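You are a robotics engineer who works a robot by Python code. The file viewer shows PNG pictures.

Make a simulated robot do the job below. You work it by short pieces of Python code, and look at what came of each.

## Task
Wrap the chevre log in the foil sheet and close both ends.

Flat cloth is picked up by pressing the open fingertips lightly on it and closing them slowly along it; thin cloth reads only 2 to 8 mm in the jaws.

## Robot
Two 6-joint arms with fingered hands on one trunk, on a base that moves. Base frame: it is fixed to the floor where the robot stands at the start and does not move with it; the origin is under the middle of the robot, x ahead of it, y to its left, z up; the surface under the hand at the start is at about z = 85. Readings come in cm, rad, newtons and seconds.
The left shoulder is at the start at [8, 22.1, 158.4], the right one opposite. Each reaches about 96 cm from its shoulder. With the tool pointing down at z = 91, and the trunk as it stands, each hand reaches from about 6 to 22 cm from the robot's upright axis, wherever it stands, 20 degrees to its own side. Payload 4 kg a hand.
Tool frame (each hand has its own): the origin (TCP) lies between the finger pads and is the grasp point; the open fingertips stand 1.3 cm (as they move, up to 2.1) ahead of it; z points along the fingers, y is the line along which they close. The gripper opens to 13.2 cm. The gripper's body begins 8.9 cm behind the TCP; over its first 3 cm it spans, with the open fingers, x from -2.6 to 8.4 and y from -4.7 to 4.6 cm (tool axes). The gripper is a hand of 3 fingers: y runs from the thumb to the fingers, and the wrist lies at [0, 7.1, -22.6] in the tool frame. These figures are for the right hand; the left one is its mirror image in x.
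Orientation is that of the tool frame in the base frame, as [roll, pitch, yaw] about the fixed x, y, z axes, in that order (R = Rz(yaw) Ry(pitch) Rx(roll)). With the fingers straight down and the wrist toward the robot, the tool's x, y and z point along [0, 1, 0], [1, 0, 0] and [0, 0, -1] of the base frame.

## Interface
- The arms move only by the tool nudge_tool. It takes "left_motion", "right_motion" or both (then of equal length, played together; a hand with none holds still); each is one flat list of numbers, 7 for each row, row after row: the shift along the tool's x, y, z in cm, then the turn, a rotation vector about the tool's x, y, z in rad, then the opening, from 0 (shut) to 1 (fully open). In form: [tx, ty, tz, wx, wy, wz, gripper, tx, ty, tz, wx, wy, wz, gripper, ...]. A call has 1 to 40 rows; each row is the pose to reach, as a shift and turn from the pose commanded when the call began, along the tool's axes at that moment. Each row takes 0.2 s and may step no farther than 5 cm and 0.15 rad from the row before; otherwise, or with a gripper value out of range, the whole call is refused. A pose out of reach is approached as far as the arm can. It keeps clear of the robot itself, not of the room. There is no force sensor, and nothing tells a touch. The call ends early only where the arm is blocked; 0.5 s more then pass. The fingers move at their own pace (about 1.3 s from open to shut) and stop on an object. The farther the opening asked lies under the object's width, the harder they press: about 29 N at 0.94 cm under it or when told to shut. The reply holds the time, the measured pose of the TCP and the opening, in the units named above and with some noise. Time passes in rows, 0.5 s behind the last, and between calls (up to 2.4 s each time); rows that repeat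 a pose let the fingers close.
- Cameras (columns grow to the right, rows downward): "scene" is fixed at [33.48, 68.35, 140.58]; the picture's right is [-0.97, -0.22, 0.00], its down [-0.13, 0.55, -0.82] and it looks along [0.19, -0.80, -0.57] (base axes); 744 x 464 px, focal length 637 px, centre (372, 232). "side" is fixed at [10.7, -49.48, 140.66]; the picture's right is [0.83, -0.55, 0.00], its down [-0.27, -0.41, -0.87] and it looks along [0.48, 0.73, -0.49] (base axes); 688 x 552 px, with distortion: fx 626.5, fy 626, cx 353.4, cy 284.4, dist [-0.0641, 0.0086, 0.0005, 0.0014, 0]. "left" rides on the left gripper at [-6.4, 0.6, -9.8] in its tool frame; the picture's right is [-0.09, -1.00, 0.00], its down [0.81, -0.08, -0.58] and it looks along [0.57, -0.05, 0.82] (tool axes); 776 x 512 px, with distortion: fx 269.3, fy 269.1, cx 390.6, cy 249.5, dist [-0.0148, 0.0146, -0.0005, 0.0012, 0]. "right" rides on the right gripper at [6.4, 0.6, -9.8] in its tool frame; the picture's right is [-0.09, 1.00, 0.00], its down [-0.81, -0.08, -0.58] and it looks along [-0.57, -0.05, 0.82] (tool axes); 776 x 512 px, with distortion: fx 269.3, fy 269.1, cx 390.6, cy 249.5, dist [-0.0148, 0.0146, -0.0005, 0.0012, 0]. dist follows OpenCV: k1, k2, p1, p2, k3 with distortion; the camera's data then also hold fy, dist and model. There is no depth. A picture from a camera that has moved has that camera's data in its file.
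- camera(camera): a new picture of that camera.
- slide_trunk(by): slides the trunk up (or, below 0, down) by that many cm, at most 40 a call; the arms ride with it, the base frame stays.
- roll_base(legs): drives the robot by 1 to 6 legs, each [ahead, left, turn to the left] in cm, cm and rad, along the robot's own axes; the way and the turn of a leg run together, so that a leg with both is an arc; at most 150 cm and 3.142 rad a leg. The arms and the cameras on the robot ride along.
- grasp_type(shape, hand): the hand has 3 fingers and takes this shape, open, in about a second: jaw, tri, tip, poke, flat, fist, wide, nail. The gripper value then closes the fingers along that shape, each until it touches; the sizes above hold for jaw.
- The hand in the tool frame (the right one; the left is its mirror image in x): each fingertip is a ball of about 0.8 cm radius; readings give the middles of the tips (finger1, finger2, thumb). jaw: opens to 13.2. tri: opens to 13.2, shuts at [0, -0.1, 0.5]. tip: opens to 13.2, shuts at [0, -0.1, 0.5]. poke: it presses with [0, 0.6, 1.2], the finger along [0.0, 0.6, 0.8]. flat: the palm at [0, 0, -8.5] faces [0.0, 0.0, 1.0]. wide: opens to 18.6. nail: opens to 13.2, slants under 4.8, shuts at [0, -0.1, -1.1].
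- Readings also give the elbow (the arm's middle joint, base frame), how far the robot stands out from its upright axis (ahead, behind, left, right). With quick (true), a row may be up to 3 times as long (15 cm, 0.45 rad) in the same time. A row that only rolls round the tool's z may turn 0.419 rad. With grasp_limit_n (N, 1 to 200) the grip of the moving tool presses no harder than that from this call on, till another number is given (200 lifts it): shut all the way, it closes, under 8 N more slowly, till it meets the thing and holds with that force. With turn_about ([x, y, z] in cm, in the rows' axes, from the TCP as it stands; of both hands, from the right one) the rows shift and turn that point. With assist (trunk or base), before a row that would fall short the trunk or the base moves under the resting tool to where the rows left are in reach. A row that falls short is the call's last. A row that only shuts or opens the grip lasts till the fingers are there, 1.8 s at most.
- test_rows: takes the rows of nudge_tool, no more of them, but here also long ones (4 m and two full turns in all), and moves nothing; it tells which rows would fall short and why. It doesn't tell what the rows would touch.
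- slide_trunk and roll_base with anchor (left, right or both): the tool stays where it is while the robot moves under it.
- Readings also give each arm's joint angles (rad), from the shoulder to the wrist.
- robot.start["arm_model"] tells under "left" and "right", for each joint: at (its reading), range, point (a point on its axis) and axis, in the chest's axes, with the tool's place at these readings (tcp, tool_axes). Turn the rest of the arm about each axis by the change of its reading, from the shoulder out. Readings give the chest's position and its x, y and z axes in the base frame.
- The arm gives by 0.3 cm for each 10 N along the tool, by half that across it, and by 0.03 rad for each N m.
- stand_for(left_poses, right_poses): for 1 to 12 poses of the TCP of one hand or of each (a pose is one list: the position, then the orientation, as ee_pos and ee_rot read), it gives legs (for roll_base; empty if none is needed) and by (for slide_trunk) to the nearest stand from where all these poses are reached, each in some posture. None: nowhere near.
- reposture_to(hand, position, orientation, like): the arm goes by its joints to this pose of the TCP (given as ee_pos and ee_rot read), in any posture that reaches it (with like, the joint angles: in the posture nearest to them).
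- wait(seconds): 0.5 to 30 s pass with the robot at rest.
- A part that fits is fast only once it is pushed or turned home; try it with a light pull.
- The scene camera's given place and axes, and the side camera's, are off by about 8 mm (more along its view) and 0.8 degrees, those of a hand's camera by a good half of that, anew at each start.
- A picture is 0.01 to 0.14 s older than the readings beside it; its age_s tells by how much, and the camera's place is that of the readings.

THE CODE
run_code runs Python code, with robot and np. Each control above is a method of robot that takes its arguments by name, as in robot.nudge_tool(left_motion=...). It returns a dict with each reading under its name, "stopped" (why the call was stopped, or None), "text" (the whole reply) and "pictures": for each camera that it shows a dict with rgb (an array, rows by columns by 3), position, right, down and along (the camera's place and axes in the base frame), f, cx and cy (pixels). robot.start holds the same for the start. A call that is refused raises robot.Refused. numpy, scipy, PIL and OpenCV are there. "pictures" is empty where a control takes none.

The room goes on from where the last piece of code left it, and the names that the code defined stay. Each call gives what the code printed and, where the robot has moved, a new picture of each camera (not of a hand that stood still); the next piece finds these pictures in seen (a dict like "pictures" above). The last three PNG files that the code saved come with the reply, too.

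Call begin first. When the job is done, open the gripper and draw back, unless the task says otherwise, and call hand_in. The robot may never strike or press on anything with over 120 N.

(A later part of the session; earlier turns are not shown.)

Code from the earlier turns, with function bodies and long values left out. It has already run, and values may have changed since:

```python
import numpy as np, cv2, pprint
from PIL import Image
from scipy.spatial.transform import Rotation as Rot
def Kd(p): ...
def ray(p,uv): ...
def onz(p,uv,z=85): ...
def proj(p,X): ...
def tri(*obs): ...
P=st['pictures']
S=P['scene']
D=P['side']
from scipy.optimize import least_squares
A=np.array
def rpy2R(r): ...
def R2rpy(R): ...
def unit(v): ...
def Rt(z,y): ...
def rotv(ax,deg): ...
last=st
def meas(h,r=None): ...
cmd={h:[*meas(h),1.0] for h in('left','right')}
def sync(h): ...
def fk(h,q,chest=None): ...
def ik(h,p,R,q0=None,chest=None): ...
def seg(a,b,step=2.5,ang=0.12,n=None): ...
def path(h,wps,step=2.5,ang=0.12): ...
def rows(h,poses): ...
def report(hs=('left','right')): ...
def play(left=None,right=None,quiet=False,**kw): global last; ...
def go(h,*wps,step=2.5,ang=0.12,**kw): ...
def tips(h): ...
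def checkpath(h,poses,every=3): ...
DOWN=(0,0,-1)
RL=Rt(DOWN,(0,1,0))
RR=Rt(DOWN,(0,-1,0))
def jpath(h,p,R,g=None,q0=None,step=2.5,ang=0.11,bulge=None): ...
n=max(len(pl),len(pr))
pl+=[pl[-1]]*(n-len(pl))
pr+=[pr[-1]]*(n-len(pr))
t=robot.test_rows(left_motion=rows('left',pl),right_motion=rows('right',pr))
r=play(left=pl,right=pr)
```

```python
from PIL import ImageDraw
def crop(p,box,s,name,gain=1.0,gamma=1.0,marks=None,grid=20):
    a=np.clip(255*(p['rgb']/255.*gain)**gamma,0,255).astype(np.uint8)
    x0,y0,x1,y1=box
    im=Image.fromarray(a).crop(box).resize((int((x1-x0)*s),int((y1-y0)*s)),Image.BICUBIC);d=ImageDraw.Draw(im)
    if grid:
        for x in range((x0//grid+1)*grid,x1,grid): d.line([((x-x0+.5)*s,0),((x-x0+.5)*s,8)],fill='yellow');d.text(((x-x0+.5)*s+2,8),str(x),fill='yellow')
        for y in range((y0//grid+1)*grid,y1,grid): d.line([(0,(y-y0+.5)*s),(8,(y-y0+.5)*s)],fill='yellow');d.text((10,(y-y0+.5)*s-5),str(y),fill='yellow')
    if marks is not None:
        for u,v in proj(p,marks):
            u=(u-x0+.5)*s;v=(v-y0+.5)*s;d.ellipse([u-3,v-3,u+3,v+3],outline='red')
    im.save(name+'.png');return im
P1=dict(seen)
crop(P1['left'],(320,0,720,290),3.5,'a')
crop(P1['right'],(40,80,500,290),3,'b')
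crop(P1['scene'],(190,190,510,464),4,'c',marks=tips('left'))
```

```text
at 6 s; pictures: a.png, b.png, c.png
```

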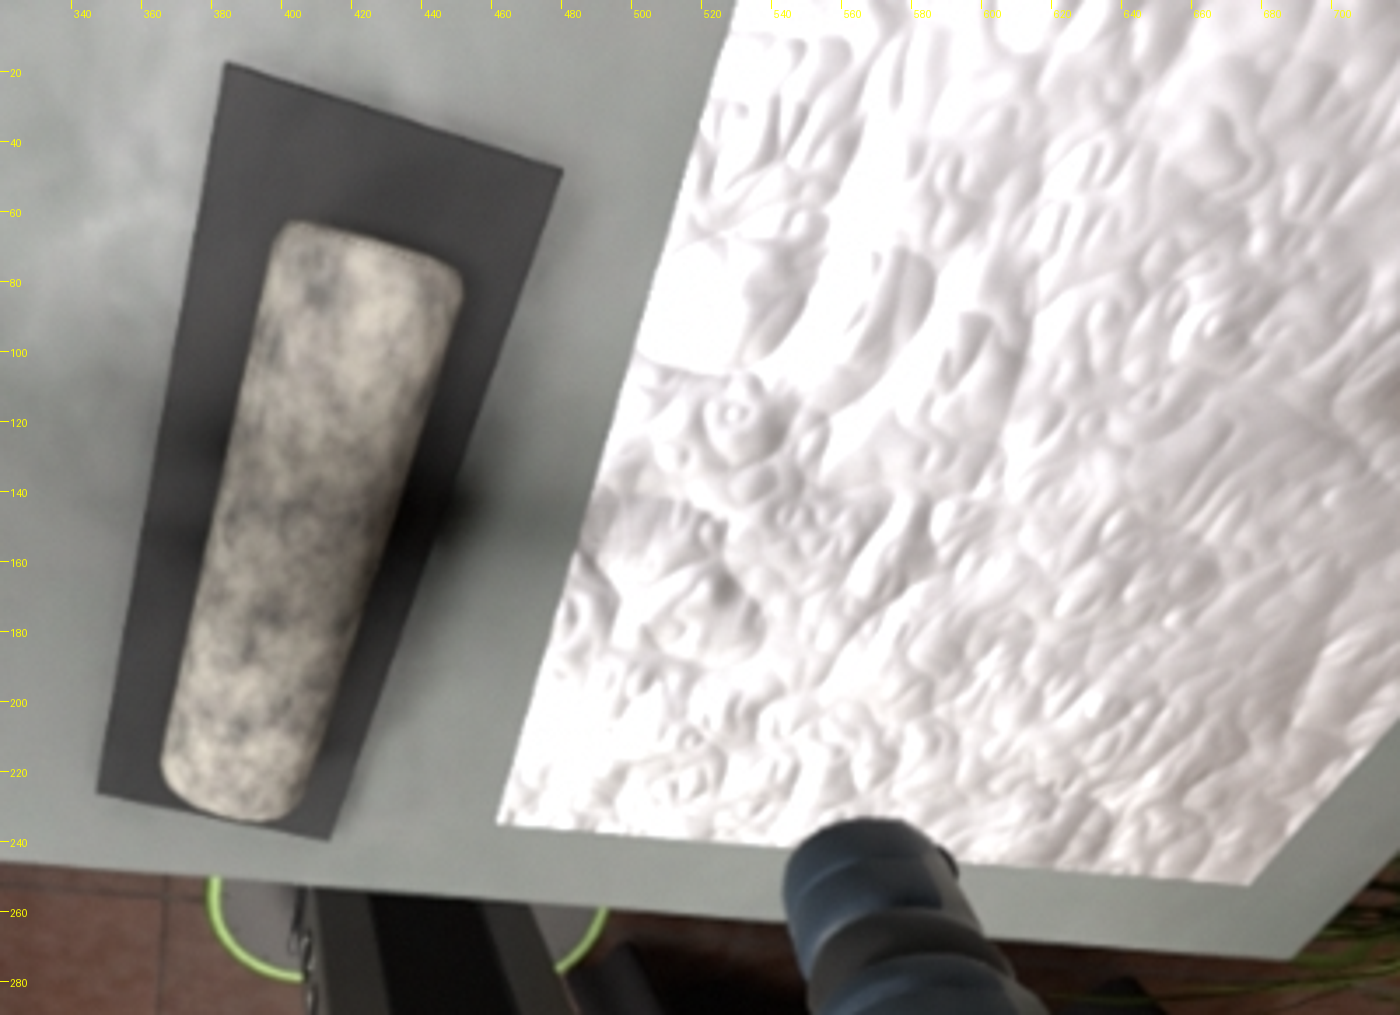

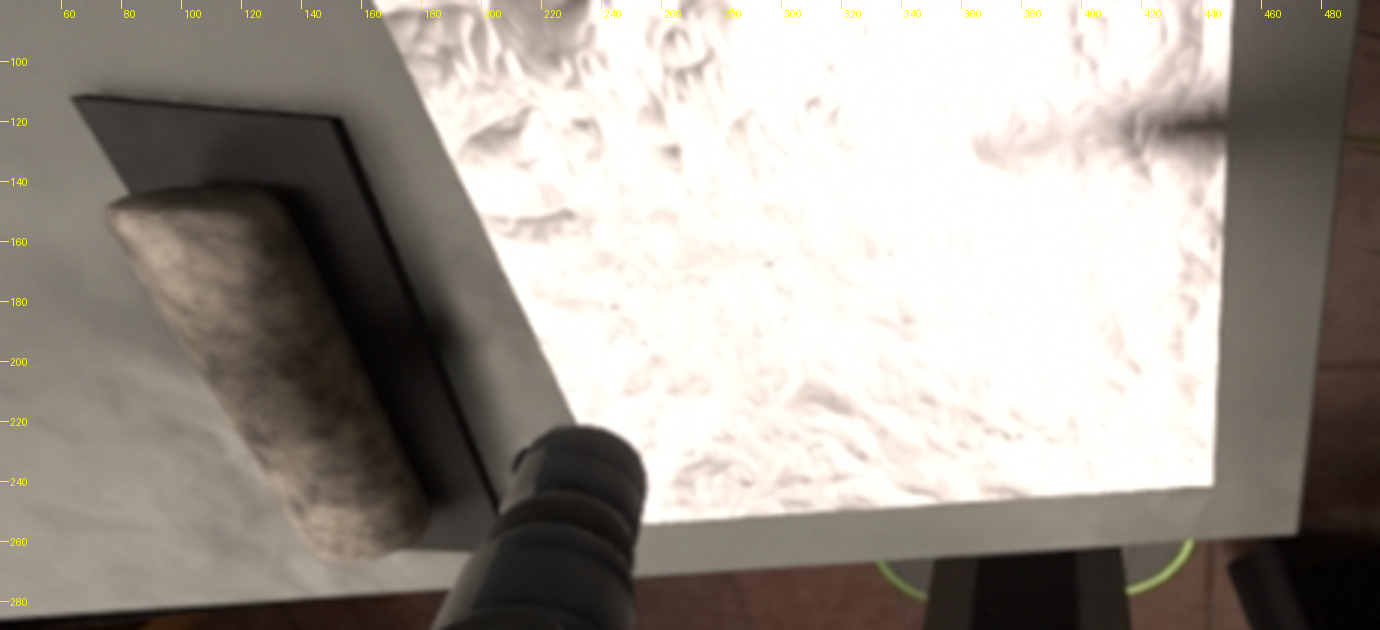

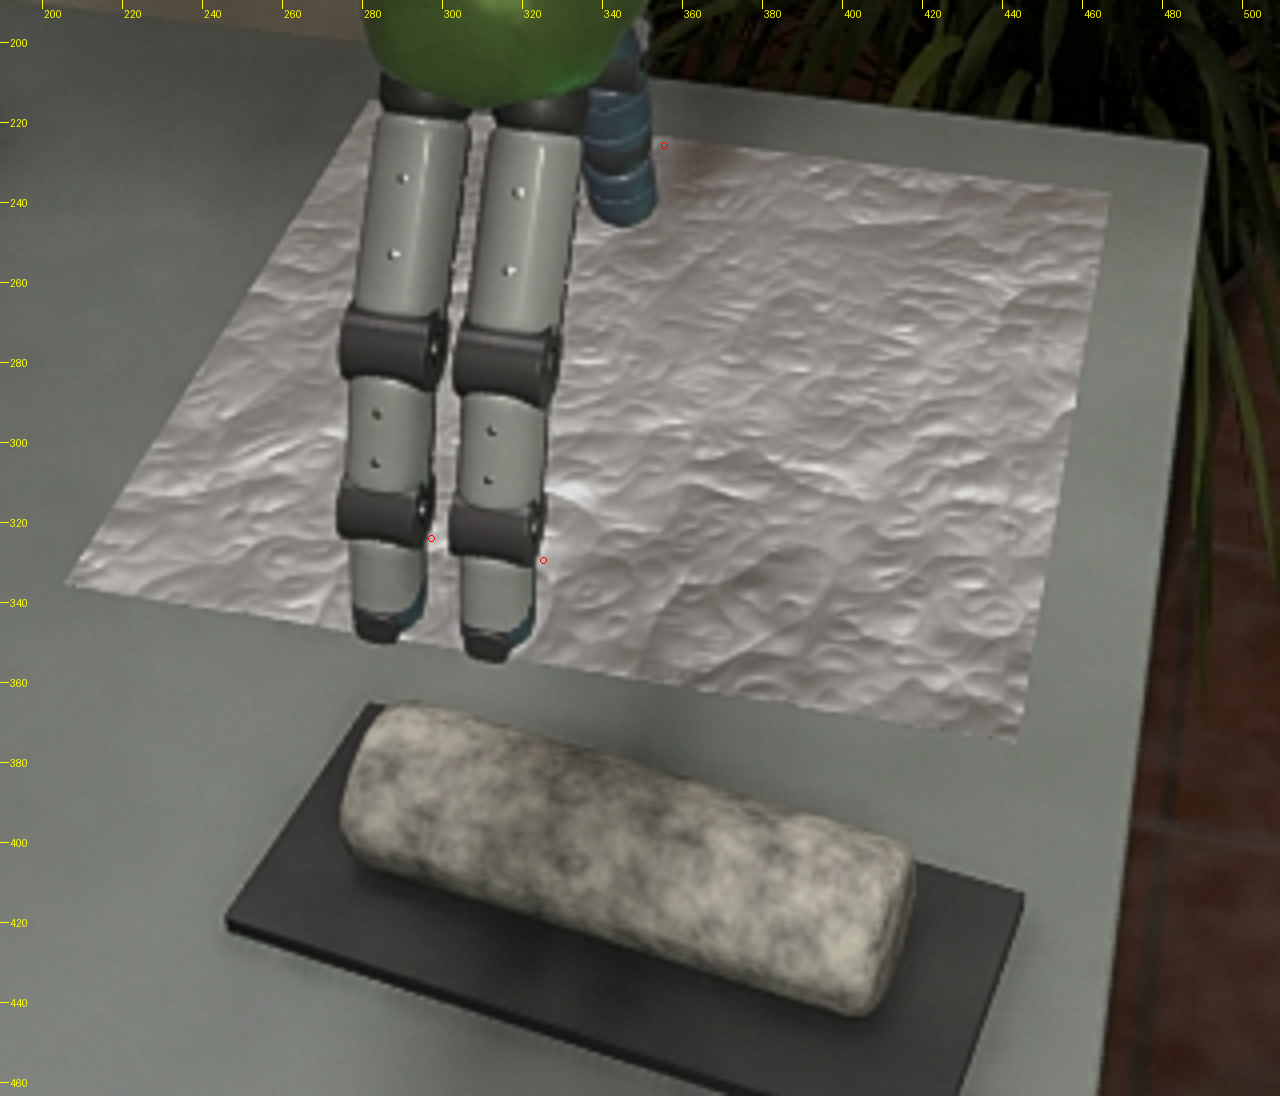

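```python
def px(u,v,box,s): return (u/s+box[0]-.5,v/s+box[1]-.5)
bl=(320,0);br=(40,80);bs=(190,190)
h2=lambda u,v:(u/2-.5,v/2-.5)
OBS=[]  # cam, picture, point, uv, sigma
def ob(c,p,k,uv,s=1.): OBS.append((c,p,k,uv,s))
for k,uv in dict(fFR=h2(564,431),fNR=px(1111,193,bs,4),fNL=px(1017,743,bs,4),fFL=px(65,583,bs,4),sFR=px(370,703,bs,4),sNR=px(1024,893,bs,4),sFL=px(226,915,bs,4),tC=px(1208,146,bs,4)).items(): ob('scene',S,k,uv,.7)
for k,uv in dict(fFR=h2(1104,885),fNR=h2(724,1100),fNL=h2(486,803),fFL=h2(829,670),sFR=h2(688,687),sNR=h2(438,752),sFL=h2(646,636),sNL=h2(408,694)).items(): ob('side',D,k,uv,1.)
for k,uv in dict(sFL=px(226,63,bl,3.5),sFR=px(563,171,bl,3.5),sNL=px(97,793,bl,3.5),sNR=px(330,840,bl,3.5),fNL=px(497,824,bl,3.5),fNR=px(1250,884,bl,3.5),tC=px(1294,958,bl,3.5)).items(): ob('left',P1['left'],k,uv,.7)
for k,uv in dict(sFL=px(71,98,br,3),sFR=px(336,121,br,3),fNR=px(1213,485,br,3),tC=px(1298,534,br,3)).items(): ob('right',P1['right'],k,uv,.7)
for k,uv in dict(fFR=(387,103),fNR=(97,129),tC=(100,173)).items(): ob('right',P['right'],k,uv,1.2)
for k,uv in dict(fFL=(622,60),sFL=(681,241)).items(): ob('left',P['left'],k,uv,1.2)
tl=tips('left');tr=tips('right')
ob('scene',S,tl[0],px(390,600,bs,4),2.5);ob('scene',S,tl[1],px(498,618,bs,4),2.5);ob('scene',S,tl[2],px(622,195,bs,4),2)
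ob('left',P1['left'],tl[2],(567,256),4);ob('left',P1['left'],tl[0],(208,201),4);ob('left',P1['left'],tl[1],(225,250),4)
ob('right',P1['right'],tr[2],(232,243),4);ob('right',P1['right'],tr[0],(566,193),4);ob('right',P1['right'],tr[1],(549,238),4)
ob('side',D,tr[1],(494,342),2.5)
CAMS=['scene','side','left','right'];CAL={c:np.zeros(6) for c in CAMS}
def fix(p,c,cal=None):
    cal=CAL[c] if cal is None else cal
    M=np.stack([p['right'],p['down'],p['along']],1);q=dict(p)
    q['position']=p['position']+M@cal[:3];M2=M@Rot.from_rotvec(cal[3:]).as_matrix()
    q['right'],q['down'],q['along']=M2.T;return q
PN=dict(fFR=(66,-14),fNR=(36,-14),fNL=(36,15),fFL=(66,15),sFR=(55,19),sNR=(35,21),sFL=(56,27),sNL=(36,30),tC=(33,-18))
names=list(PN)
def unpack(x):
    cal={c:x[6*i:6*i+6] for i,c in enumerate(CAMS)};zt,zs=x[24:26]
    pts={k:np.r_[x[26+2*i:28+2*i],zt+(zs if k[0]=='s' else .1 if k[0]=='f' else 0)] for i,k in enumerate(names)}
    return cal,zt,zs,pts
def res(x):
    cal,zt,zs,pts=unpack(x);o=[]
    for c,p,k,uv,s in OBS: o+=list((proj(fix(p,c,cal[c]),pts[k] if isinstance(k,str) else k)[0]-uv)/s)
    for c in CAMS:
        f=1 if c in('scene','side') else .5
        o+=list(cal[c][:3]/(.7*f))+list(cal[c][3:]/(.012*f))
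    o+=[(zs-.5)/.2]
    return A(o)
x0=np.r_[np.zeros(24),85,.5,np.ravel(list(PN.values()))]
sol=least_squares(res,x0);CAL,zt,zs,PTS=unpack(sol.x)
print('zt',zt,zs,'cost',sol.cost,'sd zt',np.sqrt(np.linalg.inv(sol.jac.T@sol.jac)[24,24]));print(CAL);pprint.pprint(PTS);print(sol.fun[:2*len(OBS)].reshape(-1,2).T)
```

```text
zt 84.85148674586875 0.6829610881394403 cost 17.24342608218217 sd zt 0.1455677101608378
{'scene': array([ 0.09, -0.66,  0.54,  0.01,  0.02,  0.  ]), 'side': array([-0.37, -0.52, -0.19,  0.  ,  0.02, -0.01]), 'left': array([-0.02, -0.29,  0.59,  0.  , -0.  ,  0.  ]), 'right': array([-0.04,  0.21, -0.12, -0.  , -0.  , -0.  ])}
{'fFL': array([66.01, 14.29, 84.95]),
 'fFR': array([ 65.78, -14.49,  84.95]),
 'fNL': array([36.04, 14.53, 84.95]),
 'fNR': array([ 35.9 , -14.34,  84.95]),
 'sFL': array([56.13, 25.9 , 85.53]),
 'sFR': array([54.83, 17.58, 85.53]),
 'sNL': array([36.36, 28.92, 85.53]),
 'sNR': array([35.19, 20.57, 85.53]),
 'tC': array([ 32.5 , -18.72,  84.85])}
[[ 0.86 -0.31  0.27  0.5   0.29 -0.03 -0.45 -0.8   0.86 -0.8  -0.22 -0.63  0.52 -0.03  0.46  0.13  0.26  0.12  0.17  0.23  0.11 -0.2  -0.02  0.84
  -0.94 -0.05  0.07 -0.25  0.55 -1.02 -0.69  0.27 -0.53  0.04 -0.22 -0.41 -0.02 -0.38  0.67  0.01  0.29 -0.26]
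 [-0.36  0.41 -0.22  0.23 -0.43  0.5   0.41 -0.22 -1.42  0.34 -0.68  0.67  1.    0.81 -0.05 -0.81 -0.12  0.27  0.24 -0.26 -0.24 -0.57 -0.09 -0.57
   0.06  0.26  0.06 -0.28  0.47  0.64 -0.34  1.59 -0.52 -0.11 -0.72 -0.56 -0.47 -0.19  0.29 -0.42  0.02  0.27]]
at 6 s; pictures: none, as the robot has not moved
```

```python
def cam(c,fresh=False):
    if fresh: return fix(robot.camera(camera=c)['pictures'][c],c)
    return fix(seen[c],c)
Lc=fix(P1['left'],'left');Sc=fix(S,'scene');Rc=fix(P1['right'],'right')
sil=[(Lc,px(*uv,bl,3.5)) for uv in[(268,260),(236,410),(208,535),(166,735),(461,305),(420,420),(348,650),(312,770)]]+[(Sc,px(*uv,bs,4)) for uv in[(480,712),(680,774),(870,826),(400,881),(620,946),(830,1008)]]+[(Rc,px(*uv,br,3)) for uv in[(130,245),(215,380),(290,510)]]
def rs(x):
    c=A([46,x[0],x[1]]);d=unit([1,x[2],0]);o=[]
    for p,uv in sil:
        oo,v=ray(p,uv);n=unit(np.cross(v,d));o.append(abs((oo-c)@n)-x[3])
    return o
s=least_squares(rs,[23,87.8,-.14,2.2]);print(s.x,s.fun,np.degrees(np.arctan(s.x[2])))
zc=s.x[1];r_=s.x[3]
print('ends',onz(Lc,px(375,240,bl,3.5),zc+r_-.3),onz(Lc,px(238,820,bl,3.5),zc+r_-.3),onz(Sc,px(898,935,bs,4),zc),onz(Sc,px(345,785,bs,4),zc+1.2))
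```

```text
[23.15 87.56 -0.15  2.33] [ 0.05  0.06  0.1   0.1   0.01 -0.1  -0.1  -0.05  0.16  0.05  0.12  0.05 -0.04 -0.12 -0.14 -0.15 -0.02] -8.413670135503947
ends [53.09 22.37 89.59] [38.19 24.11 89.59] [38.15 24.29 87.56] [53.29 23.53 88.76]
at 6 s; pictures: none, as the robot has not moved
```

```python
go('right',((51,-6.2,90),RR,.38),(None,None,None,3))
print(tips('right'),last['right_fingertips'])
def probe(h,d,n,stepsz=.1,thr=.08):
    d=unit(d);p,_=meas(h);e0=(cmd[h][0]-p)@d;t0=A(last[h+'_fingertips'])
    for i in range(n):
        go(h,(cmd[h][0]+d*stepsz,None,None),quiet=True)
        p,R=meas(h);e=(cmd[h][0]-p)@d-e0;dt=A(last[h+'_fingertips'])-t0
        print(i,'cmd',cmd[h][0],'lag %.2f'%e,'tip z',tips(h)[:,2],'tip move',np.linalg.norm(dt,axis=1))
        if e>thr or np.abs(dt).max()>.15: return True
    return False
low=tips('right')[:,2].min()-.8
go('right',(cmd['right'][0]+[0,0,85.55-low],None,None),step=1)
probe('right',DOWN,9)
```

```text
right pos [50.95 -5.9  90.02] err [-0.05  0.3   0.02] rot err [0.004, -0.0, -0.003] gap 4.78 q [-0.206, 0.183, 0.0, 1.22, 0.712, -1.307, 1.62]
[[52.09 -9.18 89.37]
 [49.74 -9.2  89.4 ]
 [50.95 -2.64 89.56]] [[1.15, 3.28, 0.64], [-1.2, 3.31, 0.61], [-0.01, -3.26, 0.47]]
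right pos [51.16 -6.01 87.27] err [0.16 0.19 0.29] rot err [0.004, 0.001, -0.003] gap 4.84 q [-0.204, 0.218, 0.0, 1.082, 0.733, -1.232, 1.55]
0 cmd [51.   -6.2  86.88] lag -0.21 tip z [86.31 86.34 86.58] tip move [0. 0. 0.]
1 cmd [51.   -6.2  86.78] lag -0.14 tip z [86.28 86.31 86.55] tip move [0. 0. 0.]
2 cmd [51.   -6.2  86.68] lag -0.10 tip z [86.22 86.25 86.49] tip move [0. 0. 0.]
3 cmd [51.   -6.2  86.58] lag -0.15 tip z [86.07 86.1  86.34] tip move [0. 0. 0.]
4 cmd [51.   -6.2  86.48] lag -0.08 tip z [86.04 86.07 86.31] tip move [0. 0. 0.]
5 cmd [51.   -6.2  86.38] lag -0.04 tip z [85.98 86.01 86.25] tip move [0. 0. 0.]
6 cmd [51.   -6.2  86.28] lag 0.01 tip z [86.07 86.09 86.2 ] tip move [0.14 0.13 0.  ]
7 cmd [51.   -6.2  86.18] lag -0.01 tip z [85.95 85.97 86.08] tip move [0.14 0.13 0.  ]
8 cmd [51.   -6.2  86.08] lag 0.07 tip z [85.93 85.95 86.06] tip move [0.14 0.13 0.  ]
at 16 s; pictures: scene, right, side
```

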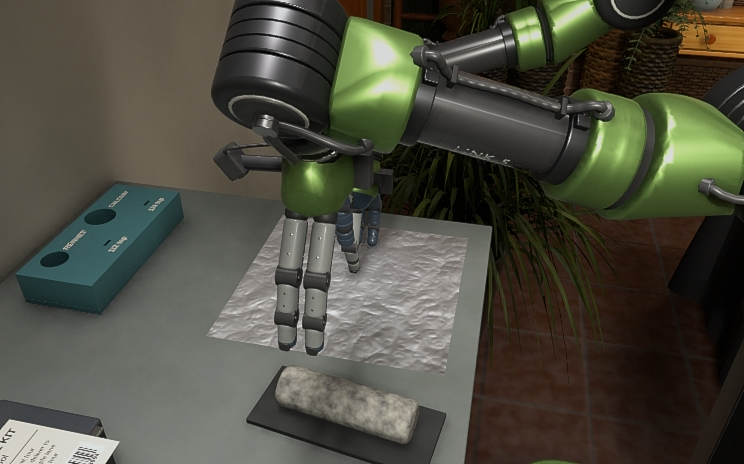

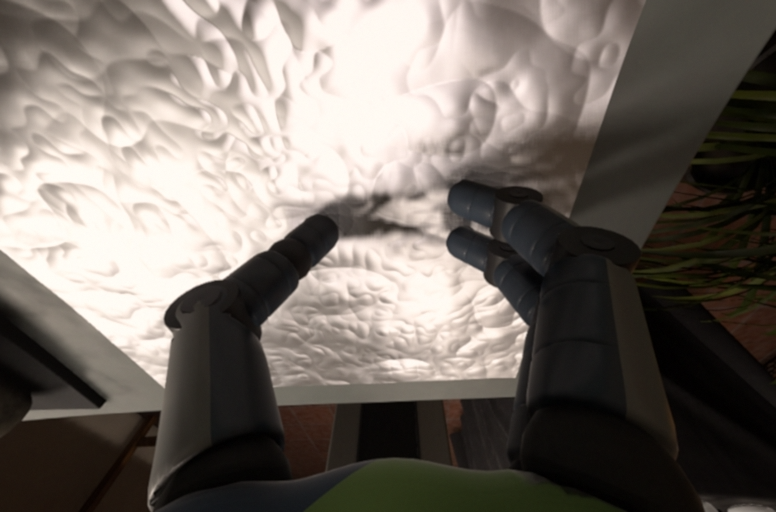

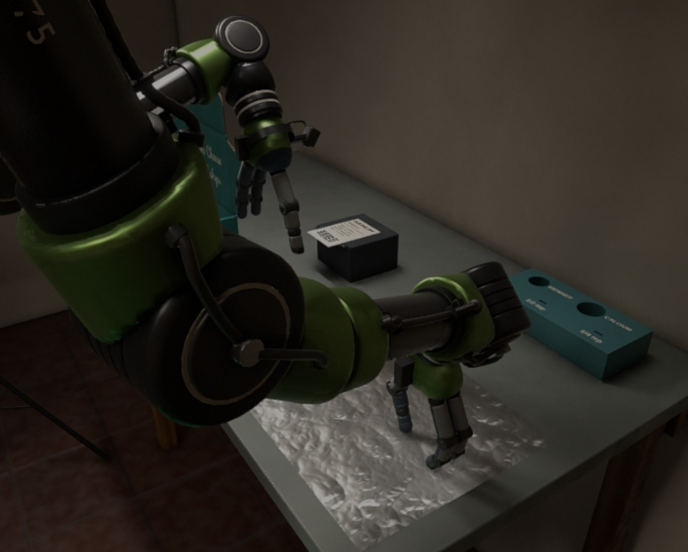

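```python
go('right',((51,-6.2,85.92),None,None,1))
print(tips('right'))
go('right',((51,-8.2,85.92),None,None),step=.4)
print(tips('right'),last['right_fingertips'])
FC=A([PTS[k] for k in('fFR','fNR','fNL','fFL')])
crop(cam('scene',True),(190,190,510,464),3,'a',marks=FC)
crop(cam('side',True),(220,300,580,552),3,'b',gain=1.6,marks=FC)
```

```text
right pos [50.98 -5.98 86.44] err [-0.02  0.22  0.52] rot err [0.0, -0.0, -0.003] gap 5.06 q [-0.208, 0.229, 0.0, 1.042, 0.738, -1.208, 1.531]
[[52.15 -9.27 85.94]
 [49.74 -9.29 85.96]
 [50.98 -2.53 86.05]]
right pos [51.2  -7.79 86.5 ] err [0.2  0.41 0.58] rot err [0.002, -0.002, -0.002] gap 4.88 q [-0.164, 0.222, 0.0, 1.054, 0.737, -1.239, 1.497]
[[ 52.37 -11.08  86.  ]
 [ 49.96 -11.1   86.01]
 [ 51.2   -4.4   86.02]] [[1.18, 3.29, 0.5], [-1.23, 3.31, 0.48], [-0.01, -3.39, 0.49]]
at 18 s; pictures: scene, right, side, a.png, b.png
```

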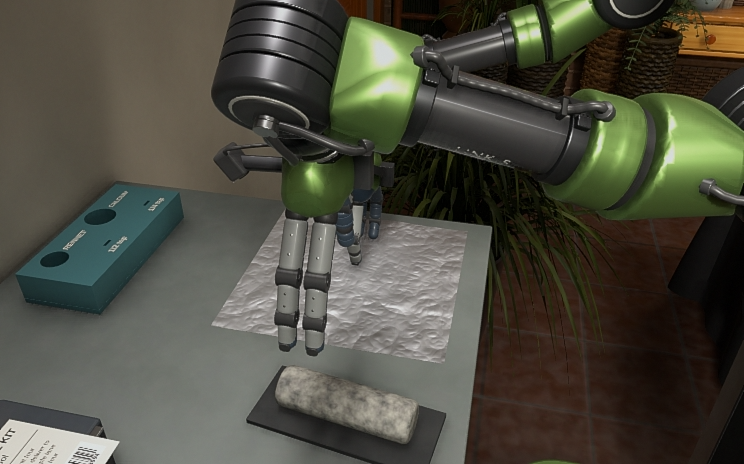

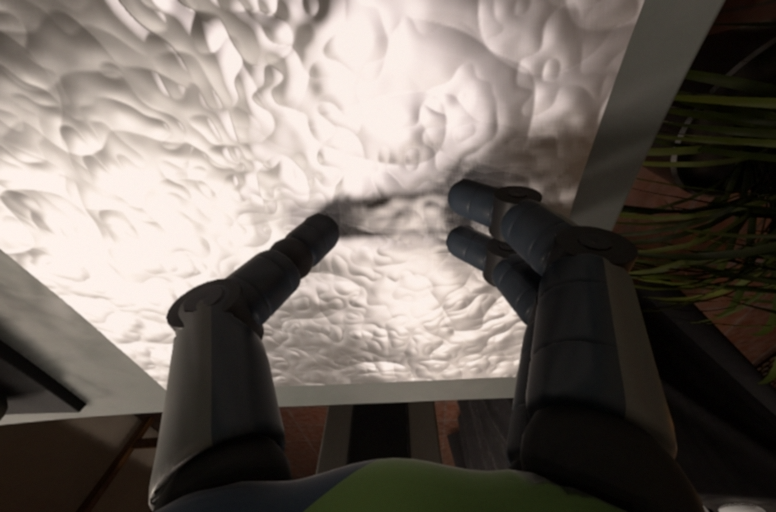

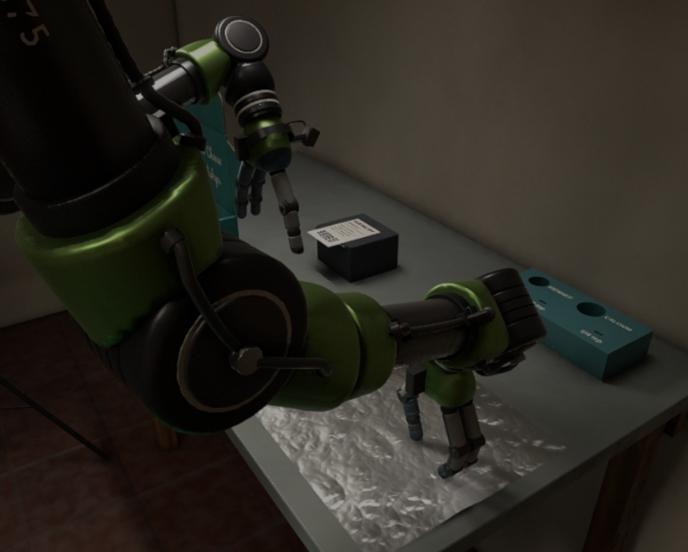

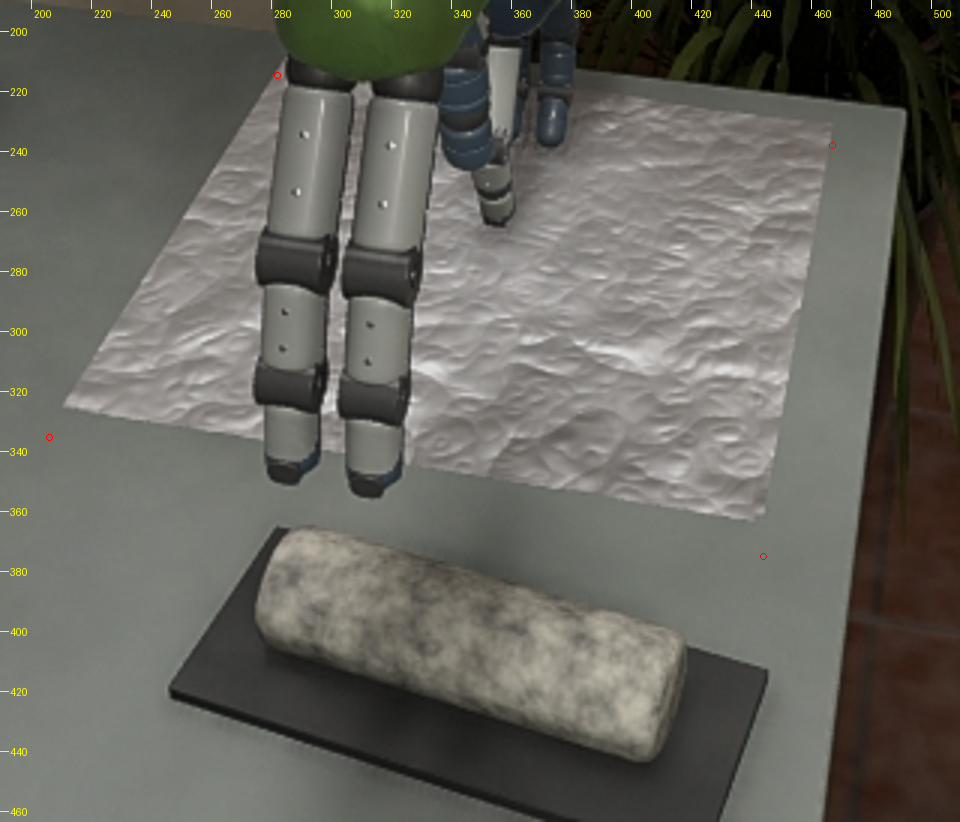

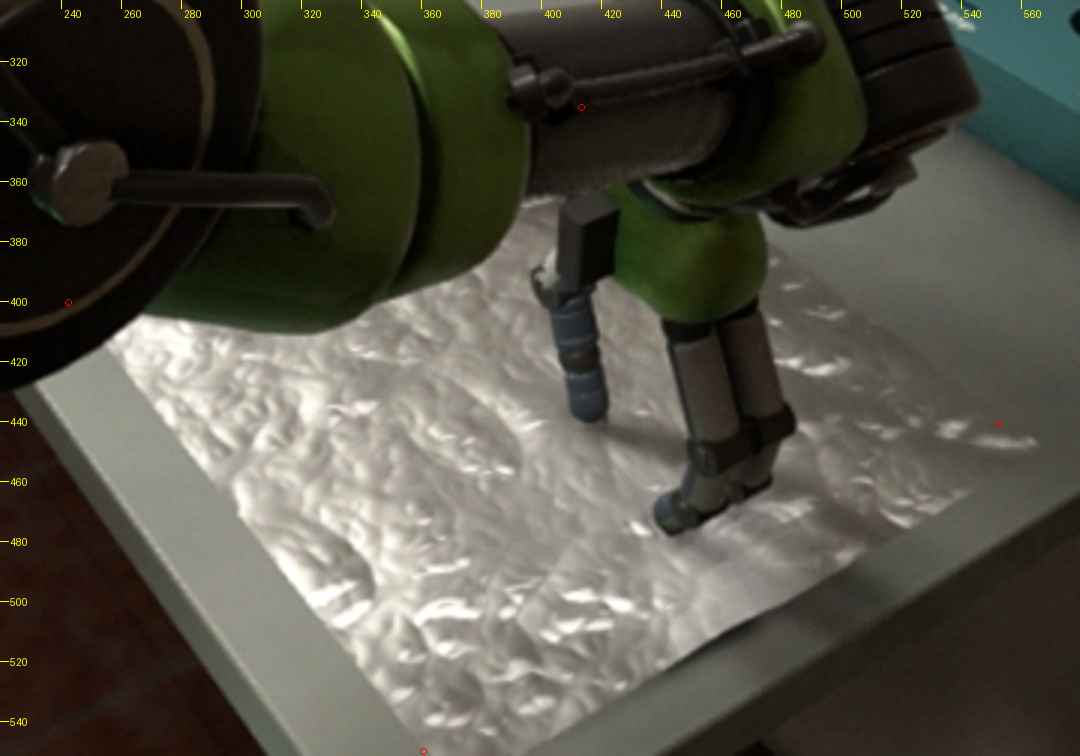

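```python
go('right',((50.9,-14.4,86.0),None,None),step=.5)
print(tips('right'))
go('right',((50.9,-14.4,88),None,None),step=.7)
go('right',((52,-22,102),None,None),step=2.5)
crop(cam('scene',True),(190,160,510,464),3,'a',marks=FC+[0,-8,0])
crop(cam('side',True),(220,300,660,552),3,'b',gain=1.6,marks=FC+[0,-8,0])
```

```text
right pos [ 50.97 -14.11  86.48] err [0.07 0.29 0.48] rot err [0.007, -0.004, -0.005] gap 3.86 q [-0.016, 0.197, 0.0, 1.086, 0.728, -1.339, 1.391]
[[ 52.25 -16.62  86.16]
 [ 49.74 -16.48  86.02]
 [ 50.95 -11.3   86.08]]
right pos [ 50.88 -14.3   88.11] err [-0.02  0.1   0.11] rot err [0.003, 0.001, -0.004] gap 5.11 q [-0.014, 0.171, 0.0, 1.173, 0.716, -1.388, 1.436]
right pos [ 51.94 -21.83 102.36] err [-0.06  0.17  0.36] rot err [0.003, -0.001, -0.004] gap 5.11 q [0.157, 0.168, 0.0, 1.597, 0.719, -1.815, 1.58]
at 25 s; pictures: scene, right, side, a.png, b.png
```

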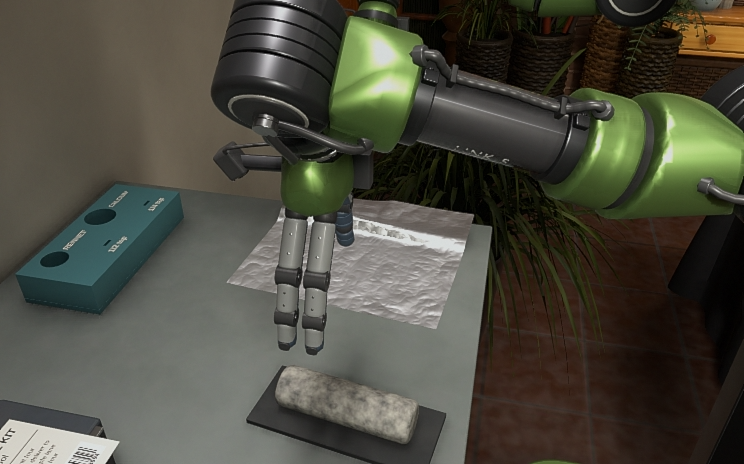

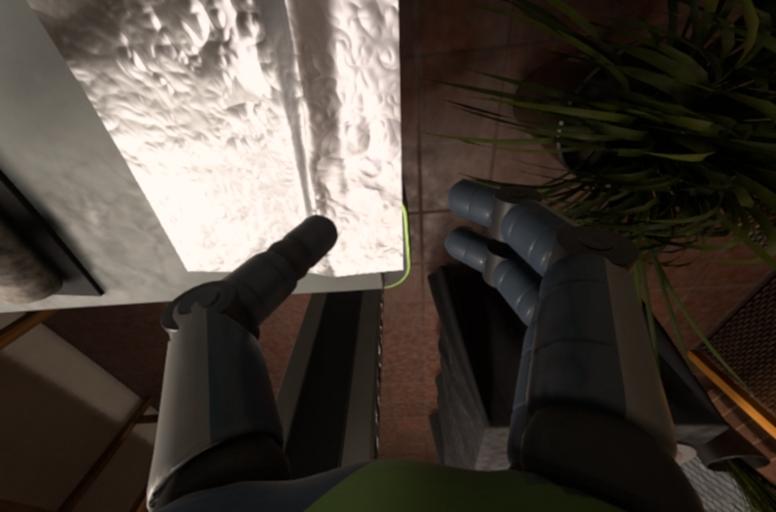

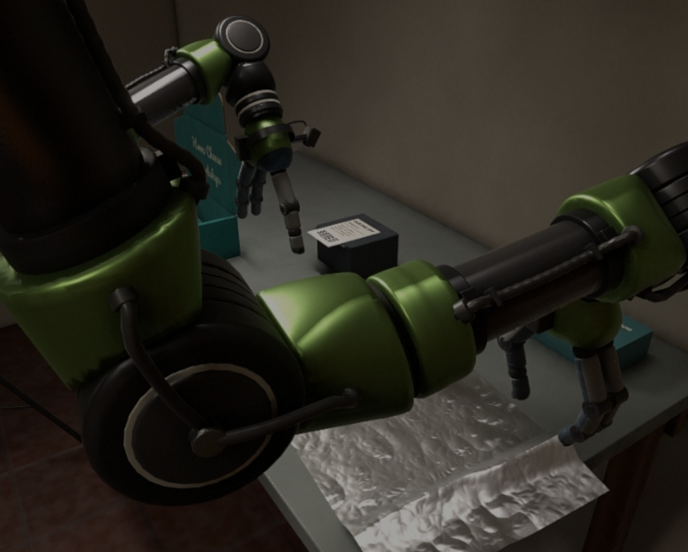

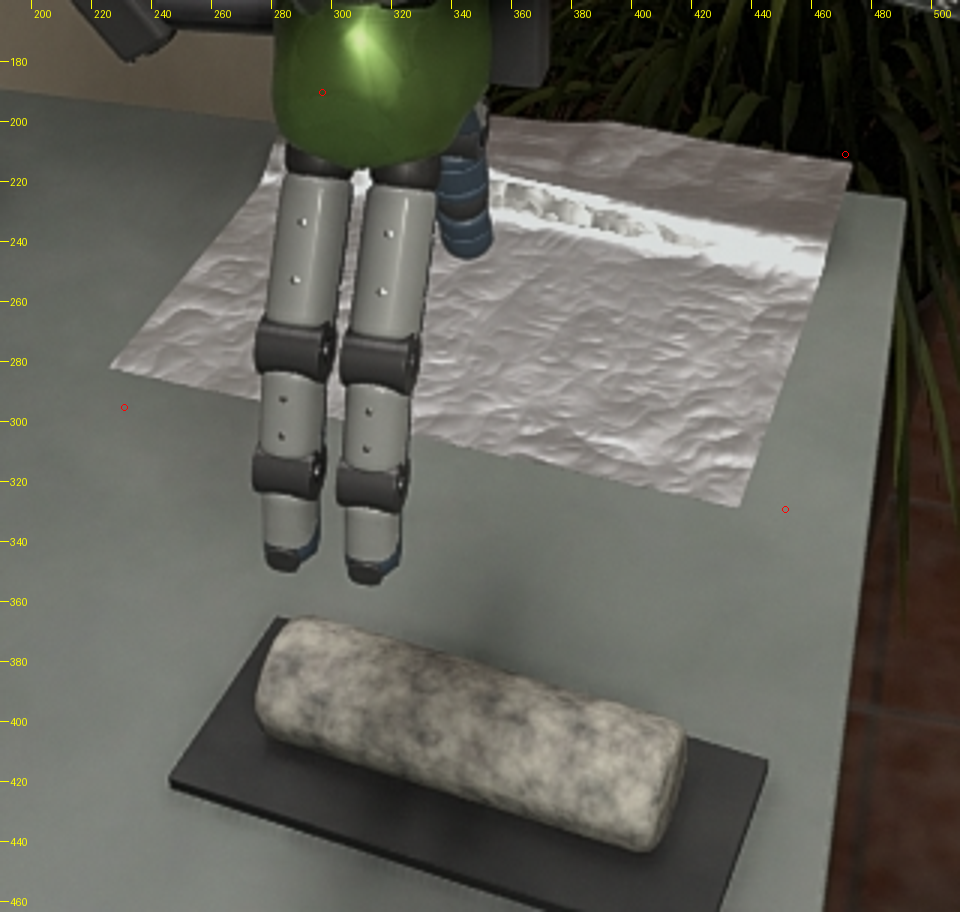

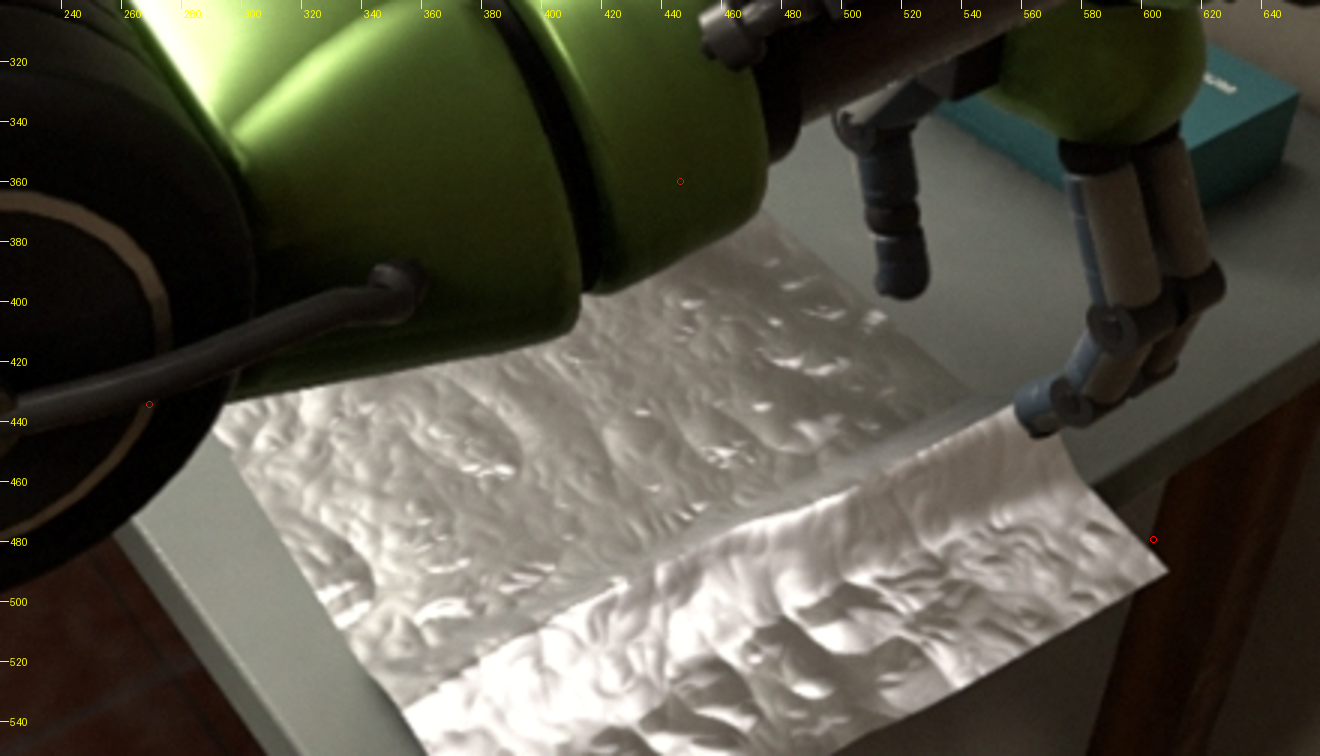

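```python
Sc=cam('scene');Dc=cam('side');Rc=cam('right')
b1=(190,160);b2=(220,300)
fNL=onz(Sc,px(740,507,b1,3),85.1);fFL=onz(Sc,px(109,367,b1,3),85.1)
print('NL',fNL,onz(Rc,(188,270),85.1),'FL',fFL,'NR',onz(Sc,px(851,163,b1,3),85.1),tri((Sc,px(851,163,b1,3)),(Rc,(402,270))),'FR',onz(Dc,px(1167,571,b2,3),85.1))
print('yaw',np.degrees(np.arctan2(*(fFL-fNL)[[1,0]])))
print('right edge',onz(Rc,(400,5),85.1),onz(Rc,(402,140),85.1))
print('ridge',tri((Sc,px(829,243,b1,3)),(Dc,px(405,710,b2,3))),onz(Dc,px(1010,407,b2,3),86.5),onz(Dc,px(720,532,b2,3),86.5))
print('table right edge',onz(Dc,px(1100,510,b2,3),84.9),onz(Dc,px(1318,343,b2,3),84.9))
```

```text
NL [37.94  6.98 85.1 ] [38.38  6.55 85.1 ] FL [67.75  3.88 85.1 ] NR [ 35.54 -21.27  85.1 ] (array([ 35.6 , -21.57,  84.86]), [0.07, 0.07]) FR [ 64.68 -23.92  85.1 ]
yaw -5.941883079935011
right edge [ 61.61 -23.18  85.1 ] [ 51.98 -22.68  85.1 ]
ridge (array([ 36.04, -12.9 ,  85.49]), [0.04, 0.04]) [ 65.43 -15.06  86.5 ] [ 50.45 -13.44  86.5 ]
table right edge [ 65.33 -20.21  84.9 ] [ 82.24 -19.26  84.9 ]
at 25 s; pictures: none, as the robot has not moved
```

```python
Z=(0,0,1)
RLg=rotv(Z,-8.4)@RL
pr=path('right',[((54,-38,101),RR,.38)]);pl=path('left',[((45.7,23.2,96),RLg,.7)])
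checkpath('right',pr,4);checkpath('left',pl,4)
play(left=pl,right=pr)
go('left',((45.7,23.2,88.6),RLg,.7),(None,None,None,2),step=1.5)
print(tips('left'))
```

```text
0 [ 52.29 -24.29 101.86] [ 0.2   0.2   0.    1.54  0.71 -1.83  1.52] 0.0
4 [ 53.43 -33.43 101.29] [ 0.38  0.3   0.    1.38  0.68 -1.9   1.34] 0.0
6 [ 54. -38. 101.] [ 0.46  0.37  0.    1.27  0.66 -1.92  1.25] 0.0
0 [ 46.67  24.14 102.76] [ 0.23  0.06  0.    1.74  0.72 -1.92  1.51] 0.0
3 [45.7 23.2 96. ] [ 0.21  0.04  0.    1.56  0.67 -1.82  1.32] 0.0
left pos [45.86 23.14 95.94] err [ 0.16 -0.06 -0.06] rot err [0.001, 0.001, 0.002] gap 9.22 q [0.206, 0.035, 0.0, 1.573, 0.674, -1.822, 1.321]
right pos [ 53.85 -37.72 100.73] err [-0.15  0.28 -0.27] rot err [0.003, 0.001, -0.004] gap 5.11 q [0.464, 0.356, 0.0, 1.293, 0.663, -1.923, 1.258]
left pos [45.73 23.25 88.52] err [ 0.03  0.05 -0.08] rot err [0.001, 0.001, 0.002] gap 9.22 q [0.209, 0.073, 0.0, 1.312, 0.651, -1.648, 1.18]
[[47.68 28.39 88.02]
 [45.27 28.77 87.98]
 [44.96 17.79 88.14]]
at 29 s; pictures: scene, right, left, side
```

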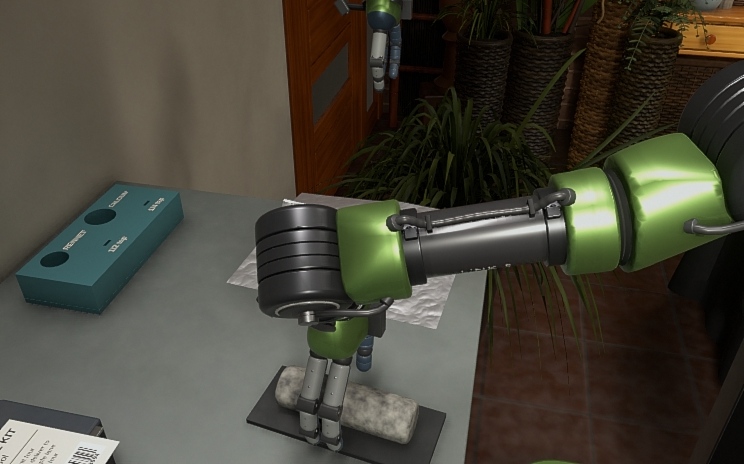

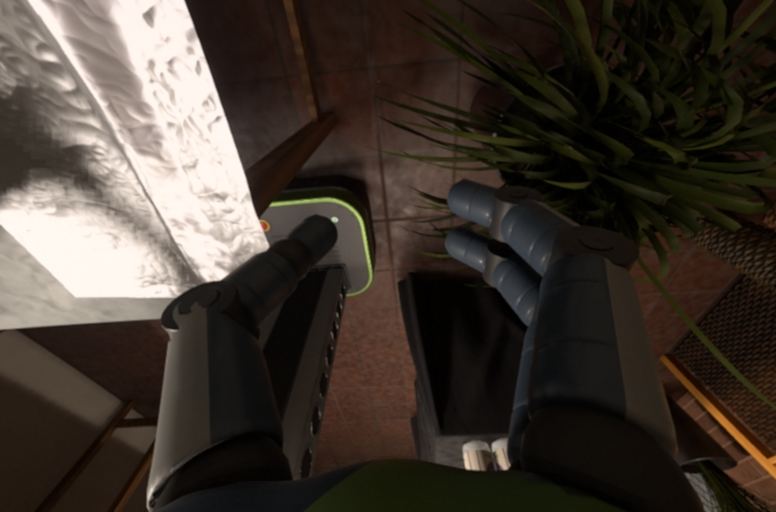

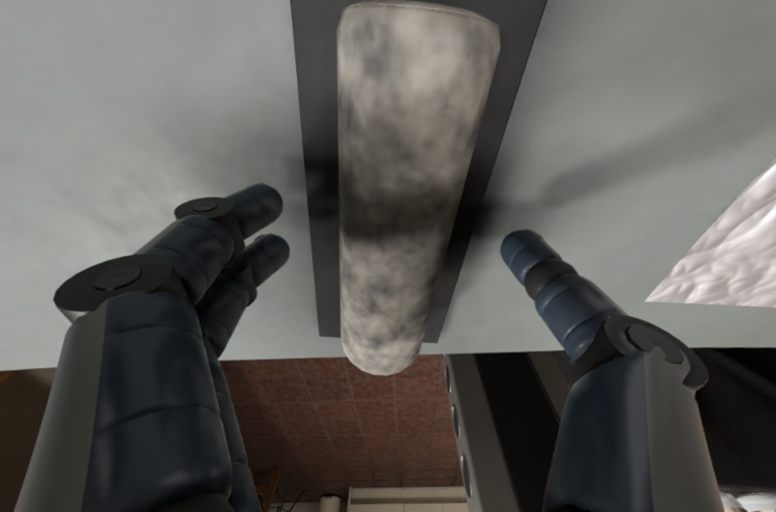

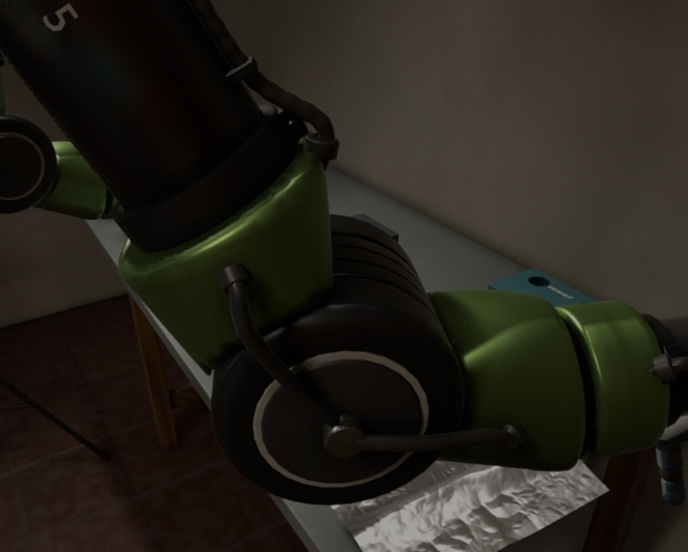

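```python
go('left',((45.7,23.2,88.0),RLg,.45,4))
go('left',(None,None,0,1),(None,None,0,8),grasp_limit_n=6)
print(tips('left'),last['left_fingertips'])
go('left',((45.7,23.2,91.0),None,None),step=.6)
print(tips('left'),last['left_fingertips'])
```

```text
left pos [45.7  23.34 87.85] err [ 0.    0.14 -0.15] rot err [0.001, 0.001, 0.002] gap 5.63 q [0.211, 0.08, 0.0, 1.281, 0.649, -1.63, 1.164]
left pos [45.69 23.32 87.84] err [-0.01  0.12 -0.16] rot err [-0.0, 0.001, 0.002] gap 4.31 q [0.211, 0.08, 0.0, 1.281, 0.649, -1.63, 1.164]
[[47.35 26.14 87.33]
 [44.9  26.42 87.34]
 [45.25 20.27 87.41]] [[-1.24, 3.03, 0.51], [1.23, 2.95, 0.5], [0.0, -3.08, 0.43]]
left pos [45.93 23.16 90.78] err [ 0.23 -0.04 -0.22] rot err [0.001, 0.001, 0.002] gap 4.31 q [0.209, 0.056, 0.0, 1.4, 0.654, -1.703, 1.222]
[[47.59 25.98 90.27]
 [45.14 26.26 90.28]
 [45.49 20.11 90.35]] [[-1.24, 3.03, 0.51], [1.23, 2.95, 0.5], [0.0, -3.08, 0.43]]
at 34 s; pictures: scene, left, side
```

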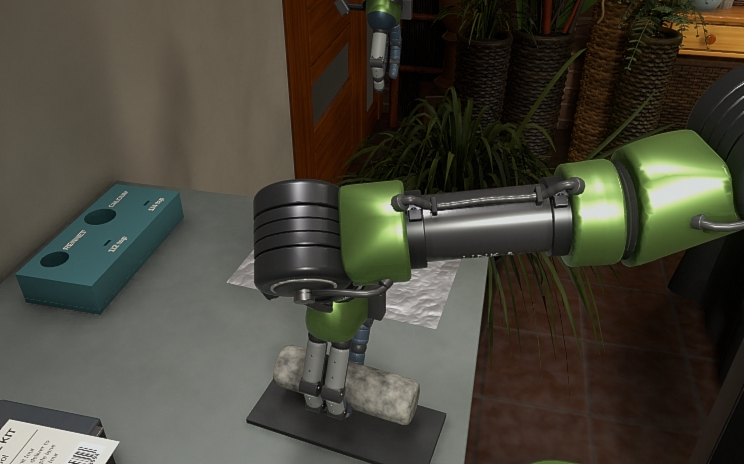

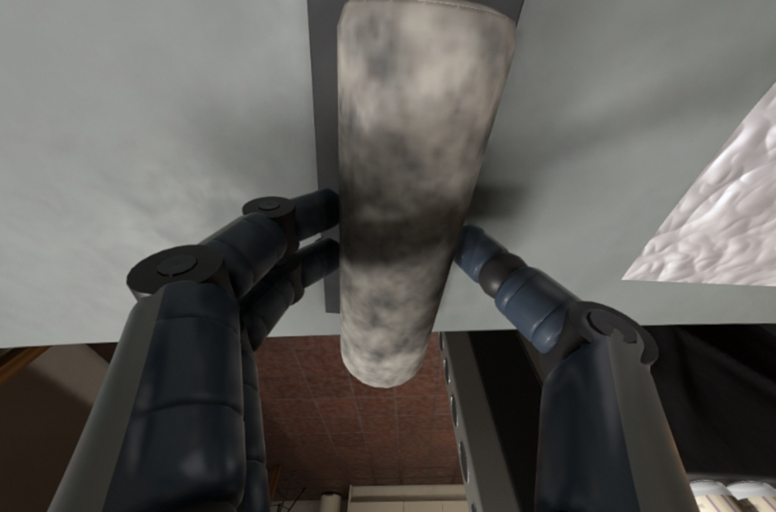

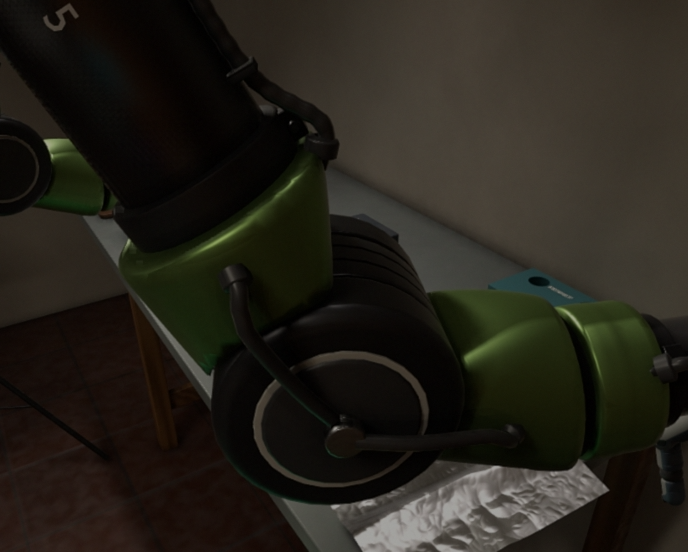

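```python
YAW=-5.6
RLp=rotv(Z,YAW)@RL
print(ik('left',A([51.3,-12,87.2]),RLp))
pl=path('left',[((46.5,21,93),RLg,None),((51.3,-11.8,93),RLp,None),((51.3,-11.8,90.5),RLp,None),(None,None,None,2)],step=1.6)
checkpath('left',pl,5)
play(left=pl)
print(tips('left'))
```

```text
(array([-0.55,  0.56,  0.  ,  0.54,  0.81, -0.93,  1.58]), 0.0)
0 [46.1 22.1 92. ] [ 0.18  0.06  0.    1.42  0.66 -1.71  1.26] 0.0
5 [47.41 14.75 93.  ] [-0.01  0.08  0.    1.43  0.69 -1.61  1.43] 0.0
10 [48.56  6.94 93.  ] [-0.19  0.13  0.    1.37  0.7  -1.47  1.58] 0.0
15 [49.7  -0.87 93.  ] [-0.36  0.22  0.    1.25  0.7  -1.34  1.69] 0.0
20 [50.84 -8.68 93.  ] [-0.5   0.35  0.    1.06  0.69 -1.2   1.78] 0.0
25 [ 51.3 -11.8  90.5] [-0.55  0.46  0.    0.82  0.73 -1.06  1.72] 0.0
26 [ 51.3 -11.8  90.5] [-0.55  0.46  0.    0.82  0.73 -1.06  1.72] 0.0
left pos [ 51.32 -11.91  90.21] err [ 0.02 -0.11 -0.29] rot err [0.005, -0.0, -0.005] gap 4.31 q [-0.55, 0.445, 0.0, 0.84, 0.721, -1.066, 1.728]
[[ 52.86  -9.02  89.71]
 [ 50.4   -8.85  89.72]
 [ 51.   -14.97  89.77]]
at 40 s; pictures: scene, left, side
```

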